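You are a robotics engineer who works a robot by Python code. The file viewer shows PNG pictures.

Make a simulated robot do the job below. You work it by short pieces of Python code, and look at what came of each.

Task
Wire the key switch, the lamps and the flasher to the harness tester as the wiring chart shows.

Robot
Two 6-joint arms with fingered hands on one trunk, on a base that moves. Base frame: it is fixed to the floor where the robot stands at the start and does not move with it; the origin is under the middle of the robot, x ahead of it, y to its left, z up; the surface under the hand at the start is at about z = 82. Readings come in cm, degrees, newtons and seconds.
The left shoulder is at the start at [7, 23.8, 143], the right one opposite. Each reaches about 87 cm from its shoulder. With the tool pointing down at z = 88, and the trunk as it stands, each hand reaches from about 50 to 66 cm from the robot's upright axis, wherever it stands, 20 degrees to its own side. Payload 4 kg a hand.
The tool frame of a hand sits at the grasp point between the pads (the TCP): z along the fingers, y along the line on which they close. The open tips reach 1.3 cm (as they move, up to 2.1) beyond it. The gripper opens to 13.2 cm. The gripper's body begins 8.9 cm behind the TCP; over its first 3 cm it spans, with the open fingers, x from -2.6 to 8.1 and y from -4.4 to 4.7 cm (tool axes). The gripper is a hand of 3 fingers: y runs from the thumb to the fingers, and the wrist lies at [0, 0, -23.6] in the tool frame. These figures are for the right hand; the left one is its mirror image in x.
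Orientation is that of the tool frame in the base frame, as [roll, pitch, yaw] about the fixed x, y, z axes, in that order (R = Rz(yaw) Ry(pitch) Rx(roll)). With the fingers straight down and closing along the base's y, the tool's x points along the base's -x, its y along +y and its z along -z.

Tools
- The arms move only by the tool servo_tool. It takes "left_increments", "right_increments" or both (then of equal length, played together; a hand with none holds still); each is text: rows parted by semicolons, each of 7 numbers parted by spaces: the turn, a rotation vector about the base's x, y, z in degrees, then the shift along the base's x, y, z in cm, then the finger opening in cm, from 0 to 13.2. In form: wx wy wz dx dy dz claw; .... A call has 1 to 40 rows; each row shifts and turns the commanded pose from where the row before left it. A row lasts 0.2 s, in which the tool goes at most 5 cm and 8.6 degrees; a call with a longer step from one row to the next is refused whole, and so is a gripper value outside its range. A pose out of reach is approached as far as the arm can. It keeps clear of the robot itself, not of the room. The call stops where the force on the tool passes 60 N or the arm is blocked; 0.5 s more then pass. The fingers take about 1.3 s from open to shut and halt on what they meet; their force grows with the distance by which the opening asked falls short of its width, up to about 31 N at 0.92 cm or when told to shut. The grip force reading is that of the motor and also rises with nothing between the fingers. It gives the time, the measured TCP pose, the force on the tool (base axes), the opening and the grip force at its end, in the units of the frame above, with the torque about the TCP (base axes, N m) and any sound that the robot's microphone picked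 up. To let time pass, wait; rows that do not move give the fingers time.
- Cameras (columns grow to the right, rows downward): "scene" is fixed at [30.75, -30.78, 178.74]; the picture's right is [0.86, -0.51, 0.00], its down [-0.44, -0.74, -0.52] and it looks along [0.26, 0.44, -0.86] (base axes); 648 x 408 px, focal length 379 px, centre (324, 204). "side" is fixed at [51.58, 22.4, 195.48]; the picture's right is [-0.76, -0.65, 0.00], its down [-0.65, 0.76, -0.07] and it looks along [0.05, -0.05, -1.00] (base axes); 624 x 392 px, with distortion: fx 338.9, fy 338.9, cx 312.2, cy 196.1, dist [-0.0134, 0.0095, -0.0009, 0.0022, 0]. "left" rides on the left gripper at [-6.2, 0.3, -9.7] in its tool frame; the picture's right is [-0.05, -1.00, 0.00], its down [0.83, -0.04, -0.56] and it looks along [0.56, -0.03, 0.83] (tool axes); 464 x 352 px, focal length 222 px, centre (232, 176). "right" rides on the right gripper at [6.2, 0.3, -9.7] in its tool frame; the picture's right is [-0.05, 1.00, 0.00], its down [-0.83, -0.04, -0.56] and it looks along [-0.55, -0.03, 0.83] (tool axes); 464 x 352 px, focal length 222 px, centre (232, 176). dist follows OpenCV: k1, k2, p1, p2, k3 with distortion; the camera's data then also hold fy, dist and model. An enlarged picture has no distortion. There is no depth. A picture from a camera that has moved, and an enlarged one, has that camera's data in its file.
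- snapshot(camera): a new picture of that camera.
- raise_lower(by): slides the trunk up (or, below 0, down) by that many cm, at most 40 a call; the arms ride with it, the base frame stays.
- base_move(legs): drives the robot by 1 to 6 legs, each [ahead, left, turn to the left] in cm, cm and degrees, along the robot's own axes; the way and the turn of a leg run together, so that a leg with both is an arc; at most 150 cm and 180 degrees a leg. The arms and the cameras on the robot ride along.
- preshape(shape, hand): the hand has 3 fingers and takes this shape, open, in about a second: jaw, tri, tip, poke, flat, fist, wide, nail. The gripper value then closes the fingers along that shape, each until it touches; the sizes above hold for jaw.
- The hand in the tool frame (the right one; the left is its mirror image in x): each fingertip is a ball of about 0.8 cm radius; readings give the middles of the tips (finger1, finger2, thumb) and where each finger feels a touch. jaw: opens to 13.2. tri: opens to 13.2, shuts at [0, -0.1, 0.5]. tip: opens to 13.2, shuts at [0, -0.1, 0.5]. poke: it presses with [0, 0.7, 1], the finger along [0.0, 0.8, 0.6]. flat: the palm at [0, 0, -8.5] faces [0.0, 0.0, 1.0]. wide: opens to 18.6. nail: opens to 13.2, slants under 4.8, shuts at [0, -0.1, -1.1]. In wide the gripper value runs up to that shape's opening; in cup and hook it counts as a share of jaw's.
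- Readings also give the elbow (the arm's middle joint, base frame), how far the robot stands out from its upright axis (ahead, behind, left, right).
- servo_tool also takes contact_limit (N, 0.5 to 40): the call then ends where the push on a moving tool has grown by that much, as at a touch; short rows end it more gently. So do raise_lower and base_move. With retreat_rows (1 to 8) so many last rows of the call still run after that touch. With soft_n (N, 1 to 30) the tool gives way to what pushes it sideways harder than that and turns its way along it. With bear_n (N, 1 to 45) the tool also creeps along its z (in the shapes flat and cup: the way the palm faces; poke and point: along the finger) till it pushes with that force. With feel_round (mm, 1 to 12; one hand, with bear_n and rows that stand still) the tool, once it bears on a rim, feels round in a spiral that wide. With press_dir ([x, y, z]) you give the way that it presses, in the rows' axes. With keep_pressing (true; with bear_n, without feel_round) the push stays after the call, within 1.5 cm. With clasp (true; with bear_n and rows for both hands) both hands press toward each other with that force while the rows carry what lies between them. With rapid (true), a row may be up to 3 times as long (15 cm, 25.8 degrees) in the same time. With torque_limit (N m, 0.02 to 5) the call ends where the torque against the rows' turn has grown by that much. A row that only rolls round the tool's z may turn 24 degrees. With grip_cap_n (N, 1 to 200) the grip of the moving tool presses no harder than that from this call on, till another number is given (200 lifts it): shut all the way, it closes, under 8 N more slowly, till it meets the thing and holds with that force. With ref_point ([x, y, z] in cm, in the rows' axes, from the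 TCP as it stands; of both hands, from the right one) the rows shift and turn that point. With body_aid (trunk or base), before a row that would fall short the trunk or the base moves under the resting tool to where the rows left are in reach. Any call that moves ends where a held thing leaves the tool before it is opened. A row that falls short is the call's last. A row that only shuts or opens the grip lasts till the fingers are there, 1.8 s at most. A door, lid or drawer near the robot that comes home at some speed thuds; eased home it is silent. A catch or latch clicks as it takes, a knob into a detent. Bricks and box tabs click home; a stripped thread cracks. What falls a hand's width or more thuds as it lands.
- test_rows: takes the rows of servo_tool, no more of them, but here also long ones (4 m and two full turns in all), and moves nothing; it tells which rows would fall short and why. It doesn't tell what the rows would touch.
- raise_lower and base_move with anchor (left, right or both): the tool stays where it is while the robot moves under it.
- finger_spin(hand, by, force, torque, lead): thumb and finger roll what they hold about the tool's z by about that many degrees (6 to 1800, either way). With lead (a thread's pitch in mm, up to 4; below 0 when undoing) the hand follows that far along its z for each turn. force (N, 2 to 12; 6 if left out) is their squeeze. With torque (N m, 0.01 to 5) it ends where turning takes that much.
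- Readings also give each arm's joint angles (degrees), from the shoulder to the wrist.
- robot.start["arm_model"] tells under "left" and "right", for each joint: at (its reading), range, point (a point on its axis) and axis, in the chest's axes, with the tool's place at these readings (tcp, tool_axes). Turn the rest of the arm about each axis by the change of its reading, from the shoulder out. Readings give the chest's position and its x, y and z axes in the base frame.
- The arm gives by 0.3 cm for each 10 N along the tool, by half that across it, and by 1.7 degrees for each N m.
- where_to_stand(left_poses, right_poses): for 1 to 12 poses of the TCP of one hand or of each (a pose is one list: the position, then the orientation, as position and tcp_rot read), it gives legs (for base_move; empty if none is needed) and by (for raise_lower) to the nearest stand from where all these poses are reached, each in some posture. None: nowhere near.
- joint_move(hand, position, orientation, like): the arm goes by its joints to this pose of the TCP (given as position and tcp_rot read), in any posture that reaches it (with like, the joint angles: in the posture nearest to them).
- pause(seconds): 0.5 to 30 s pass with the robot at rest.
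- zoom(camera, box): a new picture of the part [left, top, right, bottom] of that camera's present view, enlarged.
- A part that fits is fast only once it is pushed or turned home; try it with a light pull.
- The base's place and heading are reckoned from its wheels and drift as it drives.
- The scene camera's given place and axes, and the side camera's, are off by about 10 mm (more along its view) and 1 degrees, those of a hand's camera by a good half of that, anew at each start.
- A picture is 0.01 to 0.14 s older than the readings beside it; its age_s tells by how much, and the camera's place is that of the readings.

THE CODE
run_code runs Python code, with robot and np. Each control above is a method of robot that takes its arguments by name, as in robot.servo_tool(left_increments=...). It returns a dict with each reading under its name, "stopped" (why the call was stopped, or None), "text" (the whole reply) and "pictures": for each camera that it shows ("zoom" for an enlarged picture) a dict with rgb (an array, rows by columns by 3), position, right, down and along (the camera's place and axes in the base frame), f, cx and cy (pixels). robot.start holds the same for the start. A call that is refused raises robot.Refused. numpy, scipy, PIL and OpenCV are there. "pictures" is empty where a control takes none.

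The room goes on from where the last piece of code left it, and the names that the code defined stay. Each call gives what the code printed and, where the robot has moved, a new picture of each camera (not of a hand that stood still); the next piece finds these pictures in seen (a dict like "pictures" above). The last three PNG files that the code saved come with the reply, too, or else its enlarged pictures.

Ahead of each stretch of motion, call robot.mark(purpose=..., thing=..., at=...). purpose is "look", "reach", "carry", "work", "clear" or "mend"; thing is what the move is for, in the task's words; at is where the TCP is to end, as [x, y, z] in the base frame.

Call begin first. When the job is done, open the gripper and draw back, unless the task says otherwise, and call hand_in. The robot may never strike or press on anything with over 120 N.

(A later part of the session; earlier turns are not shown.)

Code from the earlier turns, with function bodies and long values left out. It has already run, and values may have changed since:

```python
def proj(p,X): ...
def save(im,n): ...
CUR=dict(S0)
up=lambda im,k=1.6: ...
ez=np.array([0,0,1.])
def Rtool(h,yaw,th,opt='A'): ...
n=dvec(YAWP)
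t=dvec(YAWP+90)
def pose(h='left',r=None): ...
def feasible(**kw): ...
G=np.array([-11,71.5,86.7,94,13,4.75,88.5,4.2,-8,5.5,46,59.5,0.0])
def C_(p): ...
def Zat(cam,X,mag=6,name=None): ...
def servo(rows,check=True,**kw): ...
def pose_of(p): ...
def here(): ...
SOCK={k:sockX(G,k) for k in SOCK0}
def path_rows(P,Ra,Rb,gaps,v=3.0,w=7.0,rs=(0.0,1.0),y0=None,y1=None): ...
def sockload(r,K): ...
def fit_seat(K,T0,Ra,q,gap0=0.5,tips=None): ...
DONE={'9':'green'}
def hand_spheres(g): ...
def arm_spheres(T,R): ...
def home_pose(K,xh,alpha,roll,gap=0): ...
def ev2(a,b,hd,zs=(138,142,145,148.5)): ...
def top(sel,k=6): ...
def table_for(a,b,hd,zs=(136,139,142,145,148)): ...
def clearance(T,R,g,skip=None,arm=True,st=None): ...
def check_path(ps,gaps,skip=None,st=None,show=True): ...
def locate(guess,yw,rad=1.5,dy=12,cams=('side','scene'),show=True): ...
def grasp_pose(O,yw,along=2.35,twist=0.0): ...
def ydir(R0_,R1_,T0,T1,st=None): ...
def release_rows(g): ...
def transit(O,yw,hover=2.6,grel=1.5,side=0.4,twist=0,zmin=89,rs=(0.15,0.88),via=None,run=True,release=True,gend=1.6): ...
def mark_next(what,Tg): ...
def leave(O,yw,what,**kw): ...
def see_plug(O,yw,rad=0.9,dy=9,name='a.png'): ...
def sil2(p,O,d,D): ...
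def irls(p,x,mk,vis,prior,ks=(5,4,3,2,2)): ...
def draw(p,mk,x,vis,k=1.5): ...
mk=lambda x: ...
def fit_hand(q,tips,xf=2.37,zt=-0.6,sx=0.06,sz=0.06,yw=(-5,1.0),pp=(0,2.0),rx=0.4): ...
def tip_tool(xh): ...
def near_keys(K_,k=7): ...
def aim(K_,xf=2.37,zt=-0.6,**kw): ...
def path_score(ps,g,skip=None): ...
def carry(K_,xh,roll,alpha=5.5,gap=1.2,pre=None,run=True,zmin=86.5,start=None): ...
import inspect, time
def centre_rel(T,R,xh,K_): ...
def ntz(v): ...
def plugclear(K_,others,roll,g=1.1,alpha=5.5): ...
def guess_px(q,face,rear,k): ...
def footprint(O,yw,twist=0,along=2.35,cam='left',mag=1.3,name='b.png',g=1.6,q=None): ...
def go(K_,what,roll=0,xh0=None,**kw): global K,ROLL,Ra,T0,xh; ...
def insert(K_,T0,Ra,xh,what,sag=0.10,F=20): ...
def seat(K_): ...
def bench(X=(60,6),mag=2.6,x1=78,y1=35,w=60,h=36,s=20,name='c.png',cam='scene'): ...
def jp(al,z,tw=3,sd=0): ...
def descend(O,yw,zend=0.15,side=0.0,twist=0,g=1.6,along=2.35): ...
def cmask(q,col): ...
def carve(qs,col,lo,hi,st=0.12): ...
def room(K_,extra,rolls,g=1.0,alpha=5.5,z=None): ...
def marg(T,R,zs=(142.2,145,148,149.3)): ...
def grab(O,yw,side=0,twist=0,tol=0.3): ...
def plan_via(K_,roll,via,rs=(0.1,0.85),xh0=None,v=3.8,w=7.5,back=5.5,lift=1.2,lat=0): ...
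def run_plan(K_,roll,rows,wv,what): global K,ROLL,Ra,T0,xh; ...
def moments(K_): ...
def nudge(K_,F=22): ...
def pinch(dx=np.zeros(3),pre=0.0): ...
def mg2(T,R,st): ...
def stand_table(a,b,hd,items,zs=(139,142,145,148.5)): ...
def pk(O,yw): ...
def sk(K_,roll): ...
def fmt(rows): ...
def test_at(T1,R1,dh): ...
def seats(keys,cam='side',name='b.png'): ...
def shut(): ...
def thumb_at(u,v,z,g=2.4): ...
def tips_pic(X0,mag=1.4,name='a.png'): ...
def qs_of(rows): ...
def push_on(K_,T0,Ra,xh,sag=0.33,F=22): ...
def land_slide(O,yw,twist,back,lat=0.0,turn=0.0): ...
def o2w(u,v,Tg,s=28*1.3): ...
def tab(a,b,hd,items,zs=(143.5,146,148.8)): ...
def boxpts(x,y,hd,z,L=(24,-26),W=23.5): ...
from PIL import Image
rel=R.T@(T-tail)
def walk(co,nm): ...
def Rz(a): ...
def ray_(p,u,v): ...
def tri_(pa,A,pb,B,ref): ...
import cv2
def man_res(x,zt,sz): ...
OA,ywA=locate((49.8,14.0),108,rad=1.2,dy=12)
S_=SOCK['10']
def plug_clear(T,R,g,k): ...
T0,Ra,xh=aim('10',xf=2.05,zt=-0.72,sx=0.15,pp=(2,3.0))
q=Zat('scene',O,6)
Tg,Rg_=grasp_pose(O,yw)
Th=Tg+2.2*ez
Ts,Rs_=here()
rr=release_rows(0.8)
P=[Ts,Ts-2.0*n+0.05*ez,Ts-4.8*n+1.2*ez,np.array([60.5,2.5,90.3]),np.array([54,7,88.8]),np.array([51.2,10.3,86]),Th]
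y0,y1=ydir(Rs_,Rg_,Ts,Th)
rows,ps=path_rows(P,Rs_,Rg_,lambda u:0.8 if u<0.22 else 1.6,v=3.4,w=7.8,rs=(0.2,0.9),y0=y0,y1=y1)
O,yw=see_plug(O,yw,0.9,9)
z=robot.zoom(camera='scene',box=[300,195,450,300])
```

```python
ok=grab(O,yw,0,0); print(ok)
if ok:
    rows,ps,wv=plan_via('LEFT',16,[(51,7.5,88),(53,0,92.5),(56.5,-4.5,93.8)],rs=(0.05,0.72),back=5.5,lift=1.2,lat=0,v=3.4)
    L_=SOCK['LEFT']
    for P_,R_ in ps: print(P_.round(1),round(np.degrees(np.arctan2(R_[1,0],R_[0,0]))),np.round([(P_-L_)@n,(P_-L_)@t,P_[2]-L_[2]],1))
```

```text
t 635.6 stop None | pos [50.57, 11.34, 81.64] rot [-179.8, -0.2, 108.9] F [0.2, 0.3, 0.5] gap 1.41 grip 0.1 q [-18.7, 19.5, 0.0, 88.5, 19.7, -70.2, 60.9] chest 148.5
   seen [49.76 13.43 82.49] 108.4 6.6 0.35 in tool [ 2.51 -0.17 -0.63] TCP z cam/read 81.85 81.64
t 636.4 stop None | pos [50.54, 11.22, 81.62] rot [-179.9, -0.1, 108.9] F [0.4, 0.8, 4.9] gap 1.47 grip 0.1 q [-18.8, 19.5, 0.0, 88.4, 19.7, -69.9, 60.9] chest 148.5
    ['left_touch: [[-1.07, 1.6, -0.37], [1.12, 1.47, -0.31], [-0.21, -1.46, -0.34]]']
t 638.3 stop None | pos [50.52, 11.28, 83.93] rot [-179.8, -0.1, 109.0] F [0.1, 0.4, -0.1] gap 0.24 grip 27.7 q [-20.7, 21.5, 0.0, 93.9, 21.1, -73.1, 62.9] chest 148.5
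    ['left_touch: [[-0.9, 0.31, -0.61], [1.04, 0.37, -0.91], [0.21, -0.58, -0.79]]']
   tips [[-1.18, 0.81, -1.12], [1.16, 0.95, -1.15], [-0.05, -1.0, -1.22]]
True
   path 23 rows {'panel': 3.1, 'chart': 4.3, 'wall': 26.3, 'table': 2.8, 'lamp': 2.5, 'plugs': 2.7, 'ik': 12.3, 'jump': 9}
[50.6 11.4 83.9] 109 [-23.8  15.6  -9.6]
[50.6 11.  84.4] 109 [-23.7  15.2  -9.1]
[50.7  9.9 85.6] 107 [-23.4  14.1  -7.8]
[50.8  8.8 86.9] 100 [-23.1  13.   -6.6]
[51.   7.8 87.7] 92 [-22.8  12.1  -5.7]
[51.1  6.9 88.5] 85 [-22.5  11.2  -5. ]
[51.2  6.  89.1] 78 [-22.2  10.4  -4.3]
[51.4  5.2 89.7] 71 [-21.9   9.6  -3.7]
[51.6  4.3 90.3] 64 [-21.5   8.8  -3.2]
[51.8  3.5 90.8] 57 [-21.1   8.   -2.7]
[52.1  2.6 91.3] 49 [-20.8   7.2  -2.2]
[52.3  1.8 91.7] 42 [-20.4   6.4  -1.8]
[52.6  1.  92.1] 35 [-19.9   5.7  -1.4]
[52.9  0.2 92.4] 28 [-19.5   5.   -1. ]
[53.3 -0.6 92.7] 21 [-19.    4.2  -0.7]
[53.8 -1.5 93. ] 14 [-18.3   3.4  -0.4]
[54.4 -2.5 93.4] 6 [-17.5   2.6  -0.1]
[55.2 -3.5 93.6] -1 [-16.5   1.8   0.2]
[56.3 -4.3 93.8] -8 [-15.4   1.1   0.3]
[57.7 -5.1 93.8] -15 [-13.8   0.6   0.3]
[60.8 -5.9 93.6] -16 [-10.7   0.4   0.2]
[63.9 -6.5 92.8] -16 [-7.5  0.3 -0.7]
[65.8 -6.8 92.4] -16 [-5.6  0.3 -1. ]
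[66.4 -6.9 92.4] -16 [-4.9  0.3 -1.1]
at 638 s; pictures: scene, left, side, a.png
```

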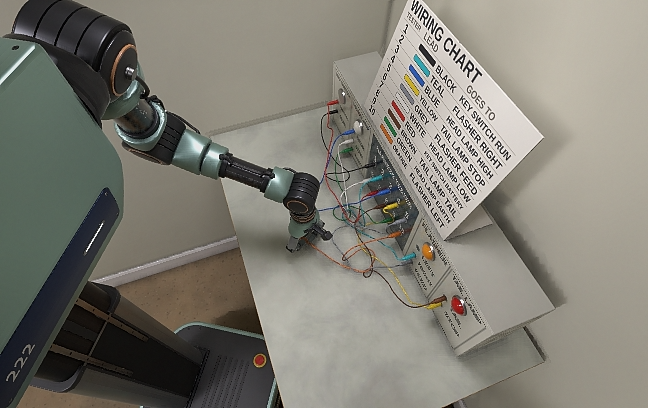

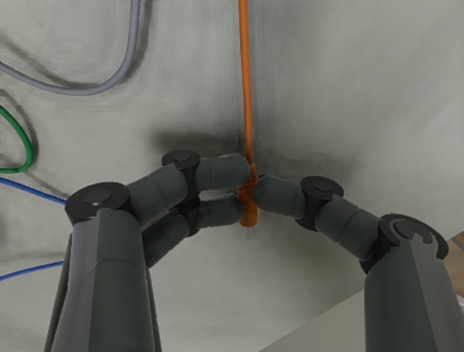

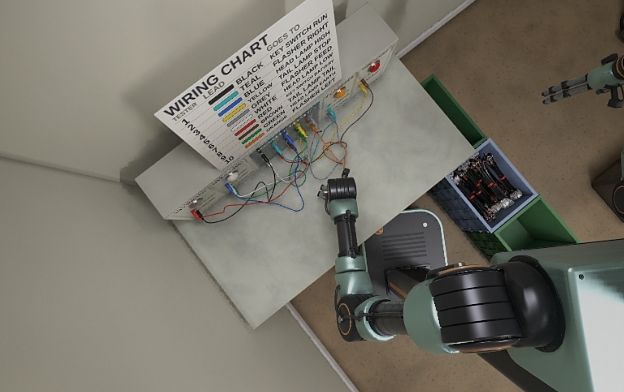

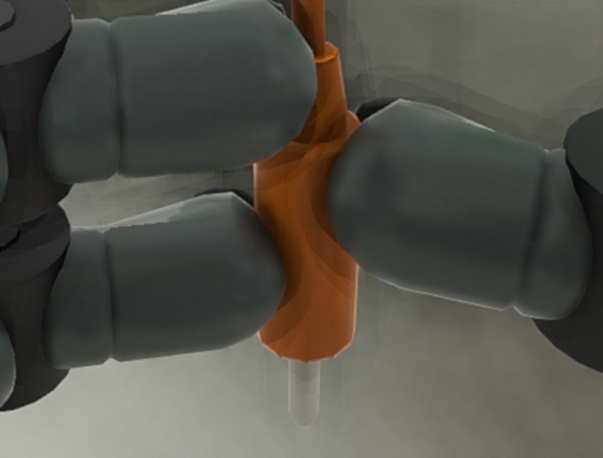

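```python
run_plan('LEFT',16,rows,wv,'orange lead plug to flasher LEFT')
print(T0,xh)
z=robot.zoom(camera='scene',box=[300,195,450,300]); Image.fromarray(z['pictures']['zoom']['rgb']).save('c.png')
```

```text
t 643.3 stop None | pos [66.34, -7.06, 92.29] rot [-163.7, -3.9, -15.8] F [0.2, 0.3, -0.3] gap 0.19 grip 27.9 q [24.3, 2.9, 0.0, 61.1, -13.7, -88.9, -63.3] chest 148.56
    ['left_touch: [[-0.89, 0.29, -0.65], [0.99, 0.43, -0.9], [0.15, -0.5, -0.73]]']
rings ['LEFT'] corr [-0.    0.01 -0.01 -0.02 -0.02 -0.03] res 0.0
   in hand [ 2.37 -0.16 -0.67 -4.41 -1.39] (23, {0: -0.2, 1: -0.9, 2: 0.5, 3: -0.1, 4: 0.8, 6: 0.2, 7: -0.5}) tip rel [-1.29 -0.02 -0.15]
[66.34 -6.98 92.28] [ 2.37 -0.16 -0.67 -4.41 -1.39]
at 643 s; pictures: scene, left, side, a.png, c.png
```

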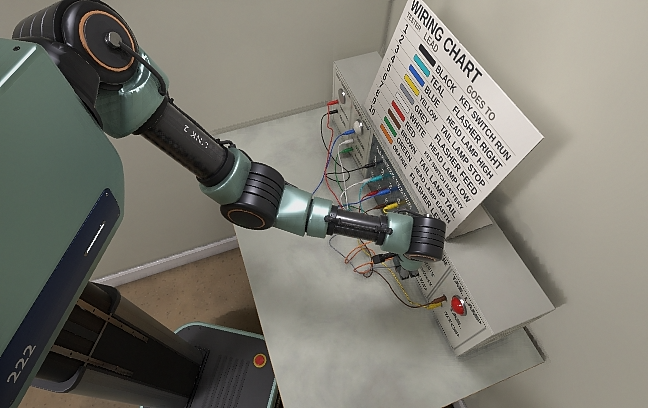

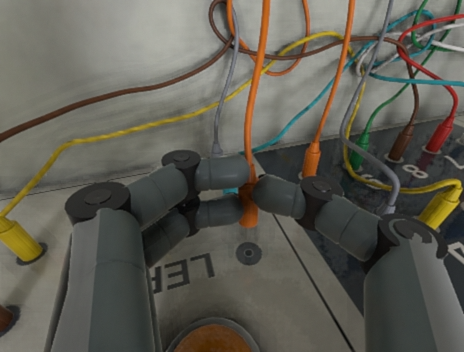

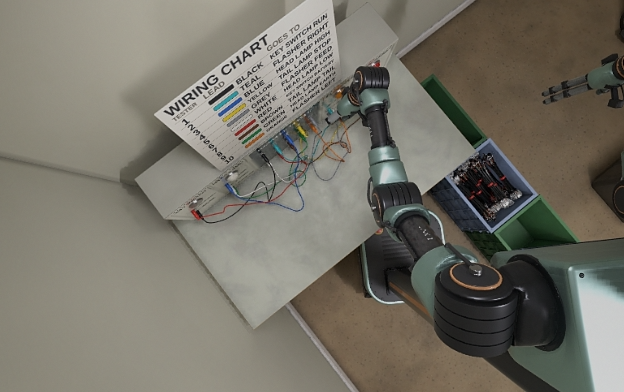

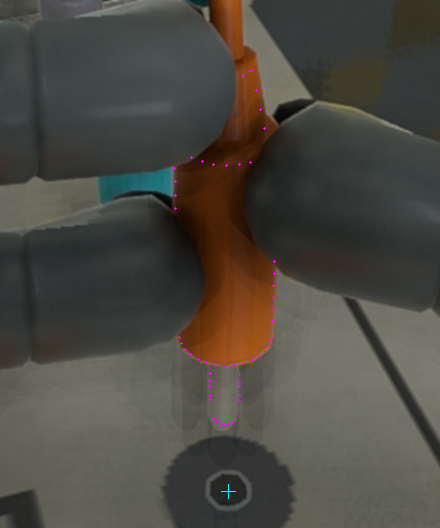

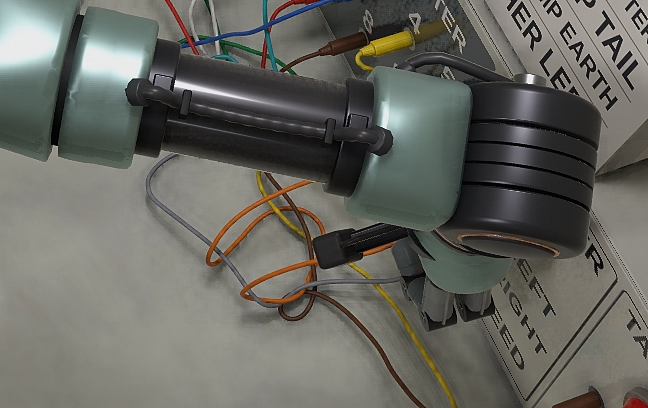

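```python
T0,Ra,xh=aim('LEFT',xf=2.33,zt=-0.6,sx=0.1,sz=0.04,pp=(-4.5,2.0))
T,R=pose_of(CUR['left']); q1=Zat('left',T+R@np.array([1.35,0,-0.7]),4.0); save(up(q1['rgb'],1.8),'b.png')
```

```text
rings ['LEFT'] corr [-0.    0.01 -0.01 -0.02 -0.02 -0.03] res 0.0
   in hand [ 2.29 -0.14 -0.78 -4.08 -4.45] (29, {0: -0.2, 1: -0.5, 2: 0.4, 3: -0.0, 4: 0.1, 6: -0.0, 7: 0.2}) tip rel [-1.4  -0.08  0.  ]
at 643 s; pictures: a.png, b.png
```

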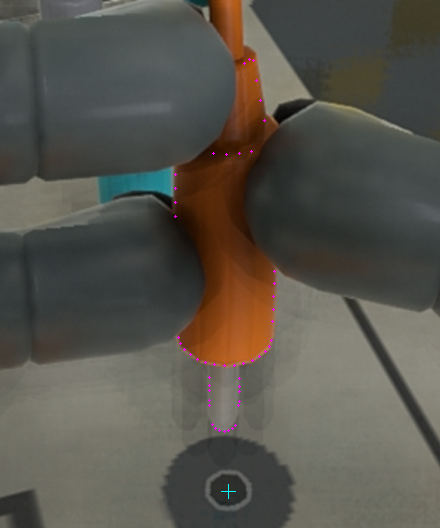

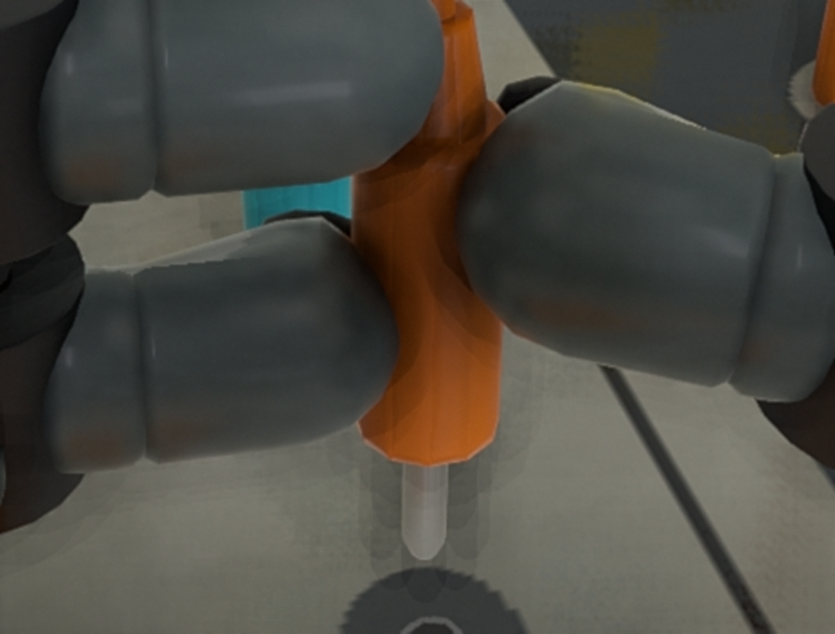

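```python
xh=xh+np.array([0.03,0,0.03,0,0])
r0=rel(T0,Ra,xh,'LEFT'); c0=centre_rel(T0,Ra,xh,'LEFT'); P0=pose()[0].copy(); print(r0,c0)
d1=np.array([-0.3-r0[0],-r0[1],-r0[2]]); lat=np.array([0,-c0[1]-d1[1],-c0[2]-d1[2]+0.33]); print(lat)
robot.mark(purpose='work',thing='orange lead plug into flasher LEFT',at=[round(float(v),1) for v in T0+ntz(d1+lat)+1.7*n])
r=servo([[0,0,0,*ntz(d1),0],[0,0,0,*(0.38*n),0],[0,0,0,*ntz([0.42,0,0]+0.15*lat),0]],contact_limit=5); sockload(r,'LEFT')
dd=pose()[0]-P0; dep=r0[0]+dd@n; print('depth',round(dep,2),(dd@t).round(2),dd[2].round(2))
ok=False
if dep>0.22 and not r['stopped']:
    r=servo([[0,0,0,*ntz(lat*f_),0] for f_ in (0.35,0.3,0.2,0,0,0,0)],bear_n=22,press_dir=n.tolist()); sockload(r,'LEFT'); dd=pose()[0]-P0; print('depth',round(r0[0]+dd@n,2),(dd@t).round(2),dd[2].round(2)); ok='snap' in r['text']
print(ok)
T,R=pose_of(CUR['left']); q1=Zat('left',T+R@np.array([2.0,0,-0.8]),4); save(up(q1['rgb'],1.5),'a.png')
```

```text
[-1.37 -0.08 -0.02] [-5.04  0.09 -0.63]
[ 0.   -0.17  0.93]
t 644.4 stop None | pos [67.92, -7.32, 92.35] rot [-163.7, -3.8, -15.8] F [-3.9, 2.2, -1.5] gap 0.17 grip 27.9 q [27.8, 3.9, 0.0, 55.8, -12.9, -87.2, -63.6] chest 148.55
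    ['left_touch: [[-0.8, 0.29, -0.56], [0.94, 0.41, -0.75], [0.18, -0.45, -0.73]]']
   load n,t,z [-4.2  1.5 -1.5]  moment at socket n,t,z [ 0.02  0.03 -0.04]
depth 0.24 0.03 0.06
t 646.3 stop None | pos [68.96, -7.55, 93.01] rot [-163.5, -3.2, -15.7] F [-19.5, 5.0, -2.6] gap 0.07 grip 27.7 q [31.7, 4.4, 0.0, 50.2, -12.5, -86.2, -63.9] chest 148.45
    ['left_touch: [[-0.92, 0.3, -0.61], [0.94, 0.37, -0.48], [0.36, -0.49, -0.62]]', 'heard: snap']
   load n,t,z [-20.1   1.4  -2.6]  moment at socket n,t,z [ 0.04 -0.13  0.  ]
depth 1.3 -0.01 0.72
True
at 646 s; pictures: scene, left, side, a.png
```

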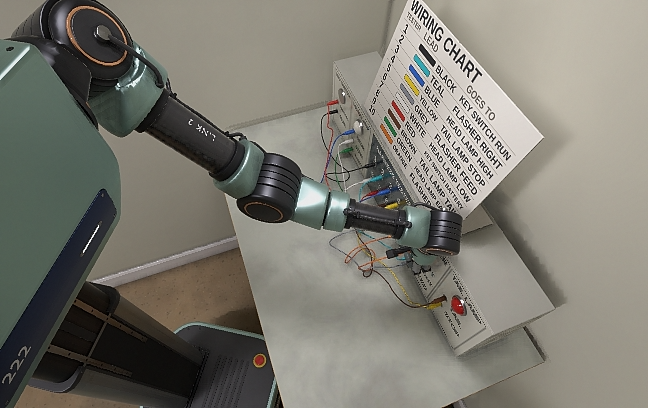

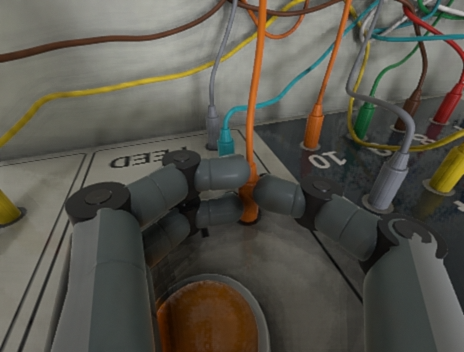

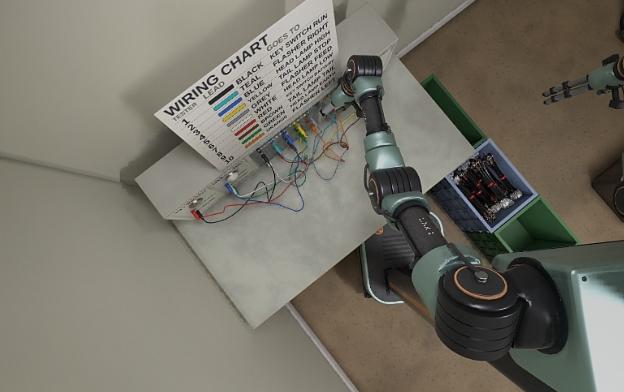

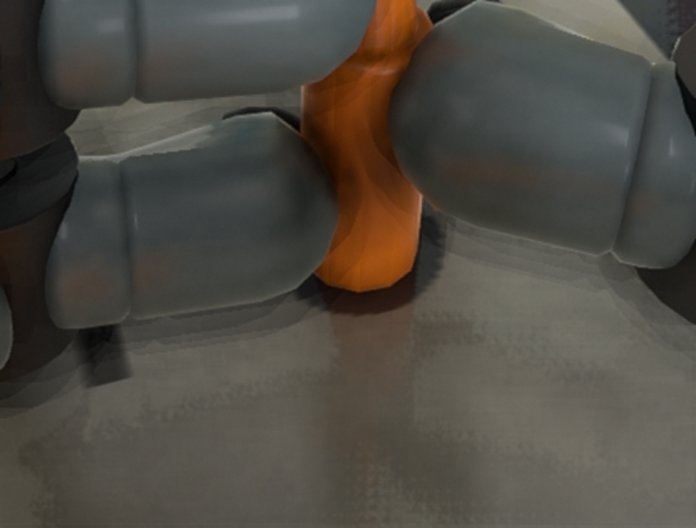

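```python
DONE['LEFT']='orange'; K='LEFT'
Ts,Rs_=here()
for E_ in [(46,6,96),(45,8,94),(48,4,96),(46,2,96)]:
    Re_=Rtool('left',-5,0)
    P=[Ts,Ts-1.8*n+0.25*ez,Ts-5*n+1.8*ez,np.array([56,-2,96.]),np.array(E_,float)]
    y0,y1=ydir(Rs_,Re_,Ts,np.array(E_,float))
    rows,ps=path_rows(P,Rs_,Re_,lambda u:1.2 if u<0.25 else (4.0 if u<0.5 else 13.2),v=3.4,w=7,rs=(0.25,0.95),y0=y0,y1=y1)
    print(E_); w_=check_path(ps,[min(r_[6],4.0) for r_ in rows],skip='LEFT'); print(feasible(left_increments=fmt(release_rows(1.2)+rows)))
```

```text
(46, 6, 96)
   path 11 rows {'panel': 0.9, 'chart': 1.6, 'wall': 27.5, 'table': 10.7, 'lamp': 0.9, 'plugs': 2.7, 'ik': 11.8, 'jump': 11}
(True, 'every row is in reach\nleft fingertips at the last pose, as now bent (base frame): [[44.9, 5.1, 97.5], [47.2, 4.8, 97.4], [46.2, 6.9, 97.5]]')
(45, 8, 94)
   path 12 rows {'panel': 0.9, 'chart': 1.5, 'wall': 25.6, 'table': 10.7, 'lamp': 0.8, 'plugs': 2.7, 'ik': 11.7, 'jump': 11}
(True, 'every row is in reach\nleft fingertips at the last pose, as now bent (base frame): [[43.9, 7.2, 95.5], [46.3, 6.8, 95.4], [45.2, 8.9, 95.5]]')
(48, 4, 96)
   path 10 rows {'panel': 0.9, 'chart': 1.6, 'wall': 29.9, 'table': 10.7, 'lamp': 0.9, 'plugs': 2.7, 'ik': 12.1, 'jump': 12}
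(True, 'every row is in reach\nleft fingertips at the last pose, as now bent (base frame): [[46.9, 3.1, 97.5], [49.2, 2.8, 97.4], [48.2, 4.9, 97.5]]')
(46, 2, 96)
   path 11 rows {'panel': 0.8, 'chart': 1.5, 'wall': 33.4, 'table': 10.7, 'lamp': 0.8, 'plugs': 2.7, 'ik': 12.1, 'jump': 11}
(True, 'every row is in reach\nleft fingertips at the last pose, as now bent (base frame): [[44.8, 1.2, 97.5], [47.2, 0.8, 97.4], [46.2, 2.9, 97.5]]')
at 646 s; pictures: scene, side
```

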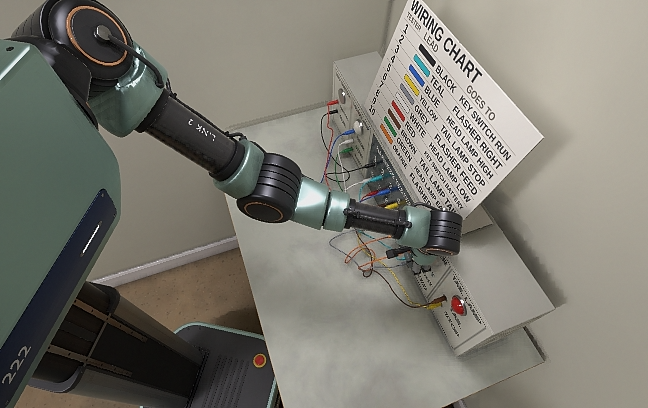

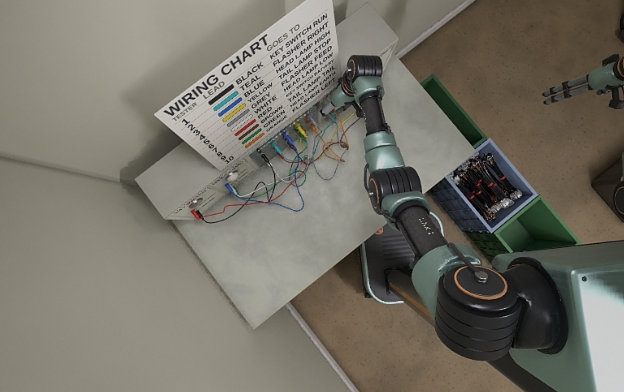

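```python
E_=np.array([45,7,97.]); Re_=Rtool('left',-5,0)
P=[Ts,Ts-1.8*n+0.25*ez,Ts-5*n+1.8*ez,np.array([56,-2,96.5]),E_]
y0,y1=ydir(Rs_,Re_,Ts,E_)
rows,ps=path_rows(P,Rs_,Re_,lambda u:1.2 if u<0.25 else (4.0 if u<0.5 else 13.2),v=3.2,w=7,rs=(0.25,0.95),y0=y0,y1=y1)
w_=check_path(ps,[min(r_[6],4.0) for r_ in rows],skip='LEFT'); assert w_['ik']>0
robot.mark(purpose='clear',thing='orange lead plug in flasher LEFT',at=[45,7,97])
r=servo(release_rows(1.2)+rows)
time.sleep(1.0)
ks=list(DONE); print(len(ks),DONE)
seats(['1','2','3','4','5','6','7'],name='a.png'); seats(['8','9','10','LEFT','RIGHT','FEED'],name='b.png'); seats(['BATT','RUN','HIGH','LOW','EARTH','TAIL','STOP'],name='c.png')
```

```text
path 12 rows {'panel': 0.8, 'chart': 1.5, 'wall': 25.9, 'table': 10.7, 'lamp': 0.8, 'plugs': 2.7, 'ik': 10.4, 'jump': 11}
t 649.6 stop None | pos [45.3, 6.86, 97.57] rot [179.5, -0.9, -5.1] F [-0.7, -0.5, 0.3] gap 13.19 grip 0.1 q [-26.6, 18.4, 0.0, 125.6, 16.2, -96.5, -42.0] chest 148.53
20 {'9': 'green', 'EARTH': 'green', '6': 'white', 'LOW': 'white', '8': 'brown', '4': 'yellow', '7': 'red', '2': 'teal', 'STOP': 'yellow', 'RIGHT': 'teal', 'TAIL': 'brown', '1': 'black', 'RUN': 'black', '3': 'blue', 'HIGH': 'blue', 'BATT': 'red', '5': 'grey', 'FEED': 'grey', '10': 'orange', 'LEFT': 'orange'}
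at 650 s; pictures: scene, left, side, a.png, b.png, c.png
```

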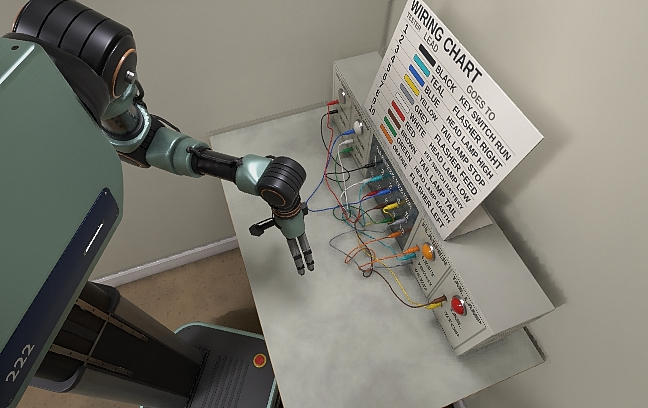

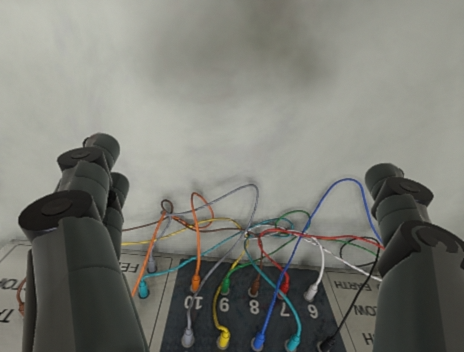

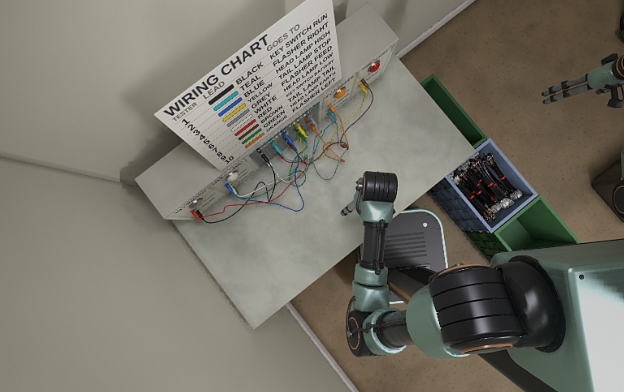

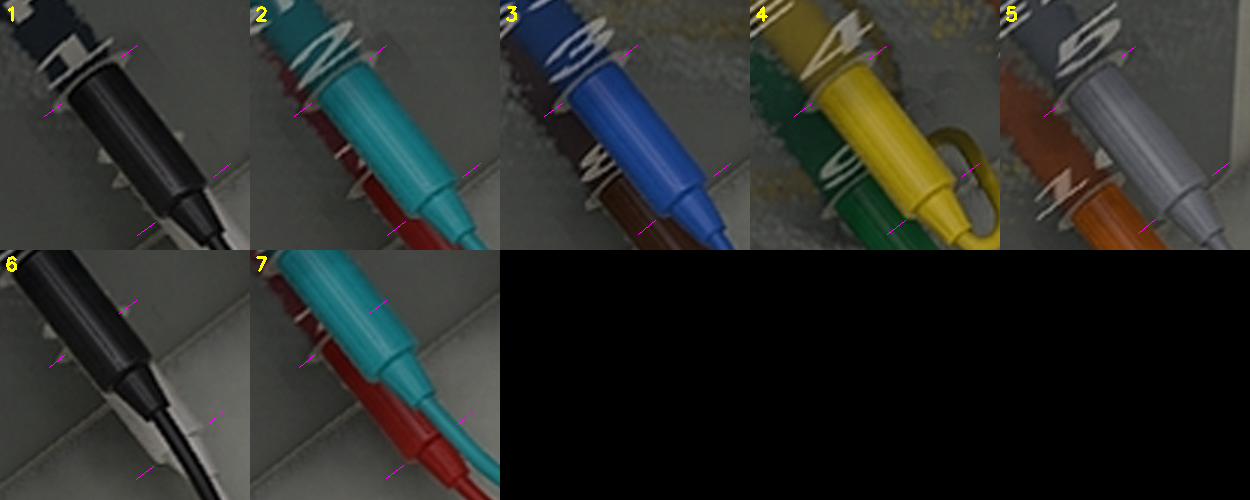

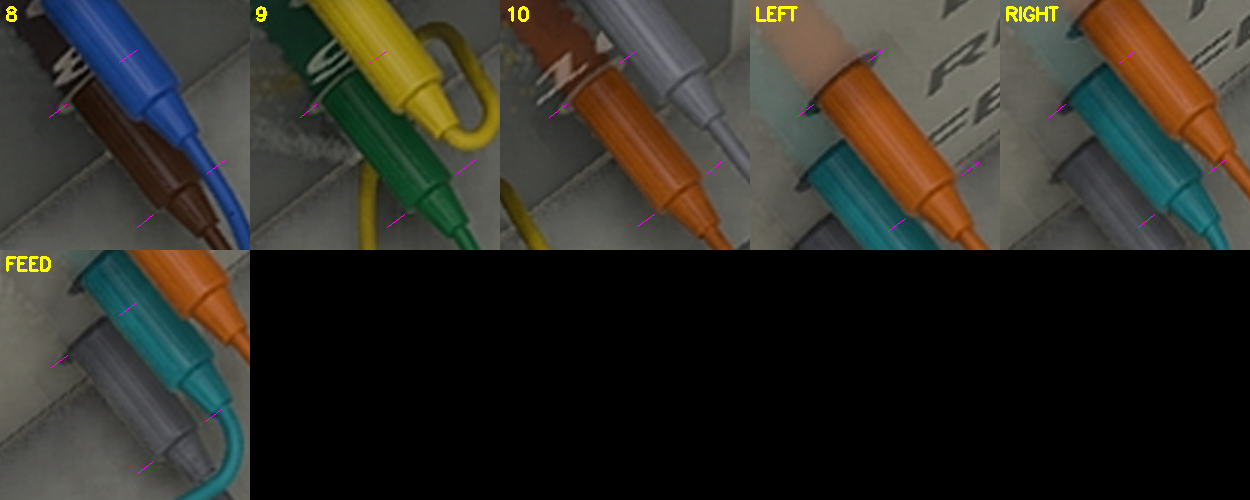

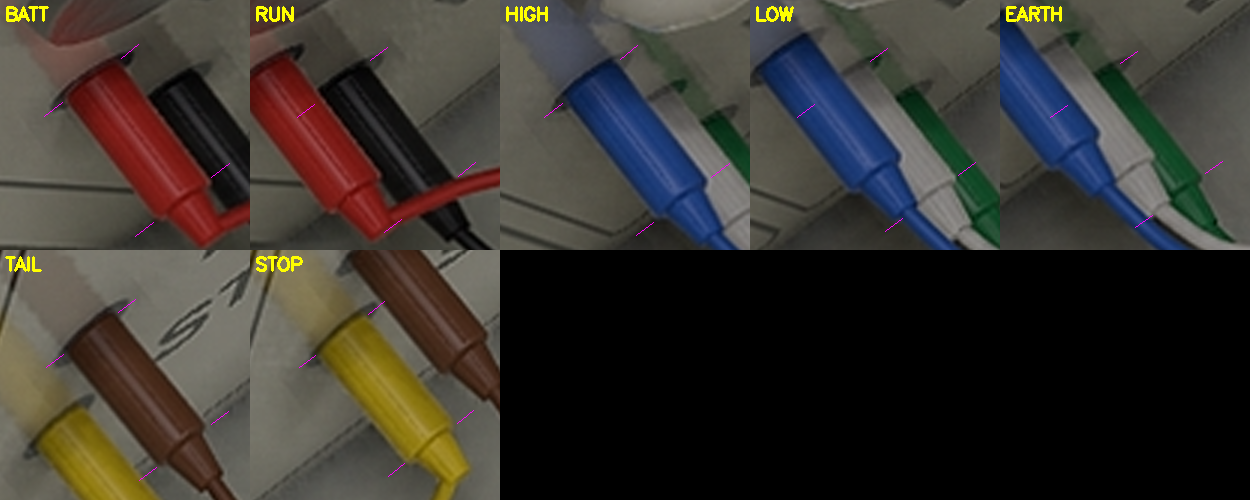

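```python
def face(b0,b1,z0,z1,mag,s=24):
    Xc=G[1]*n+0.5*(b0+b1)*t+0.5*(z0+z1)*ez
    q=C_(Zat('scene',Xc,mag))
    bb,zz=np.meshgrid(np.arange(b0,b1,-1/s),np.arange(z1,z0,-1/s))
    X=G[1]*n+bb[...,None]*t+zz[...,None]*ez
    uv=proj(q,X.reshape(-1,3)).reshape(*bb.shape,2).astype(np.float32)
    return cv2.remap(q['rgb'],uv[...,0],uv[...,1],cv2.INTER_CUBIC)
bs={k:round(float(SOCK[k]@t),1) for k in SOCK}; print(bs)
hi,lo=max(bs.values()),min(bs.values())
A=face(hi+5,bs['1']+3,81,105,3.5); B=face(bs['1']+4,bs['5']-4,81,105,3.5); Cc=face(bs['5']-3,lo-14,81,105,2.6)
save(np.hstack([A,B]),'a.png'); save(Cc,'b.png')
z=robot.zoom(camera='side',box=[150,0,350,180]); save(up(z['pictures']['zoom']['rgb'],1.5),'c.png')
```

```text
{'1': 30.6, '2': 26.0, '3': 21.3, '4': 16.7, '5': 12.1, '6': 30.6, '7': 26.0, '8': 21.3, '9': 16.7, '10': 12.1, 'BATT': 57.8, 'RUN': 57.8, 'HIGH': 44.8, 'LOW': 44.8, 'EARTH': 44.8, 'LEFT': 4.7, 'RIGHT': 4.7, 'FEED': 4.7, 'TAIL': -8.4, 'STOP': -8.4}
at 650 s; pictures: a.png, b.png, c.png
```

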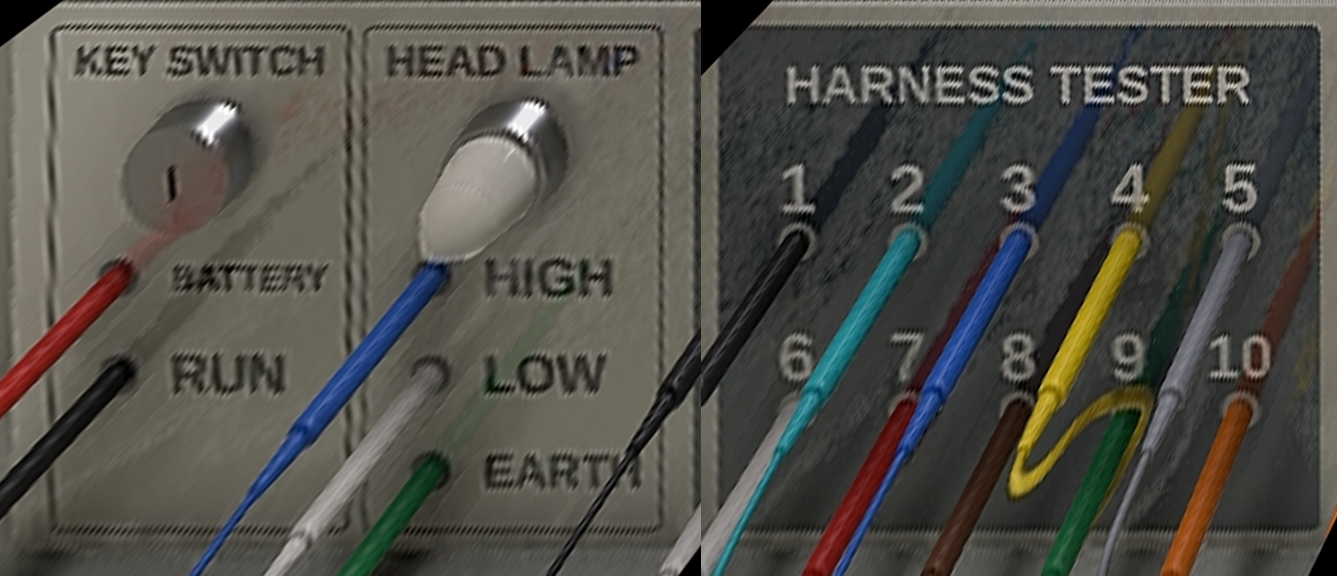

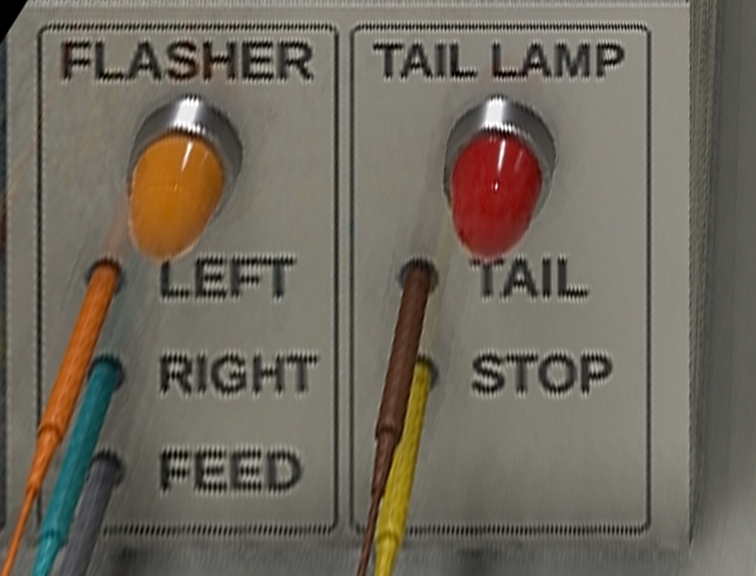

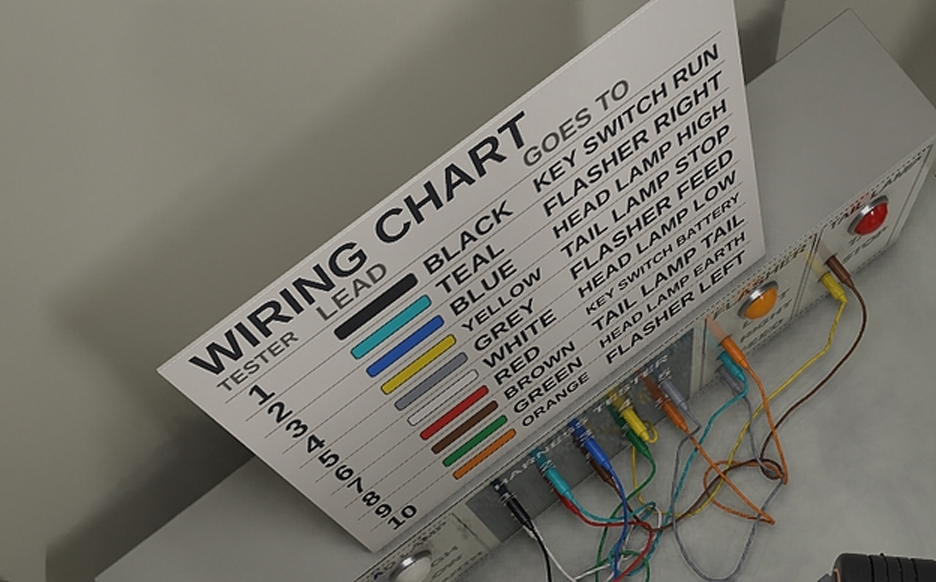

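Request:
hand_in()

```text
Handed in.
```

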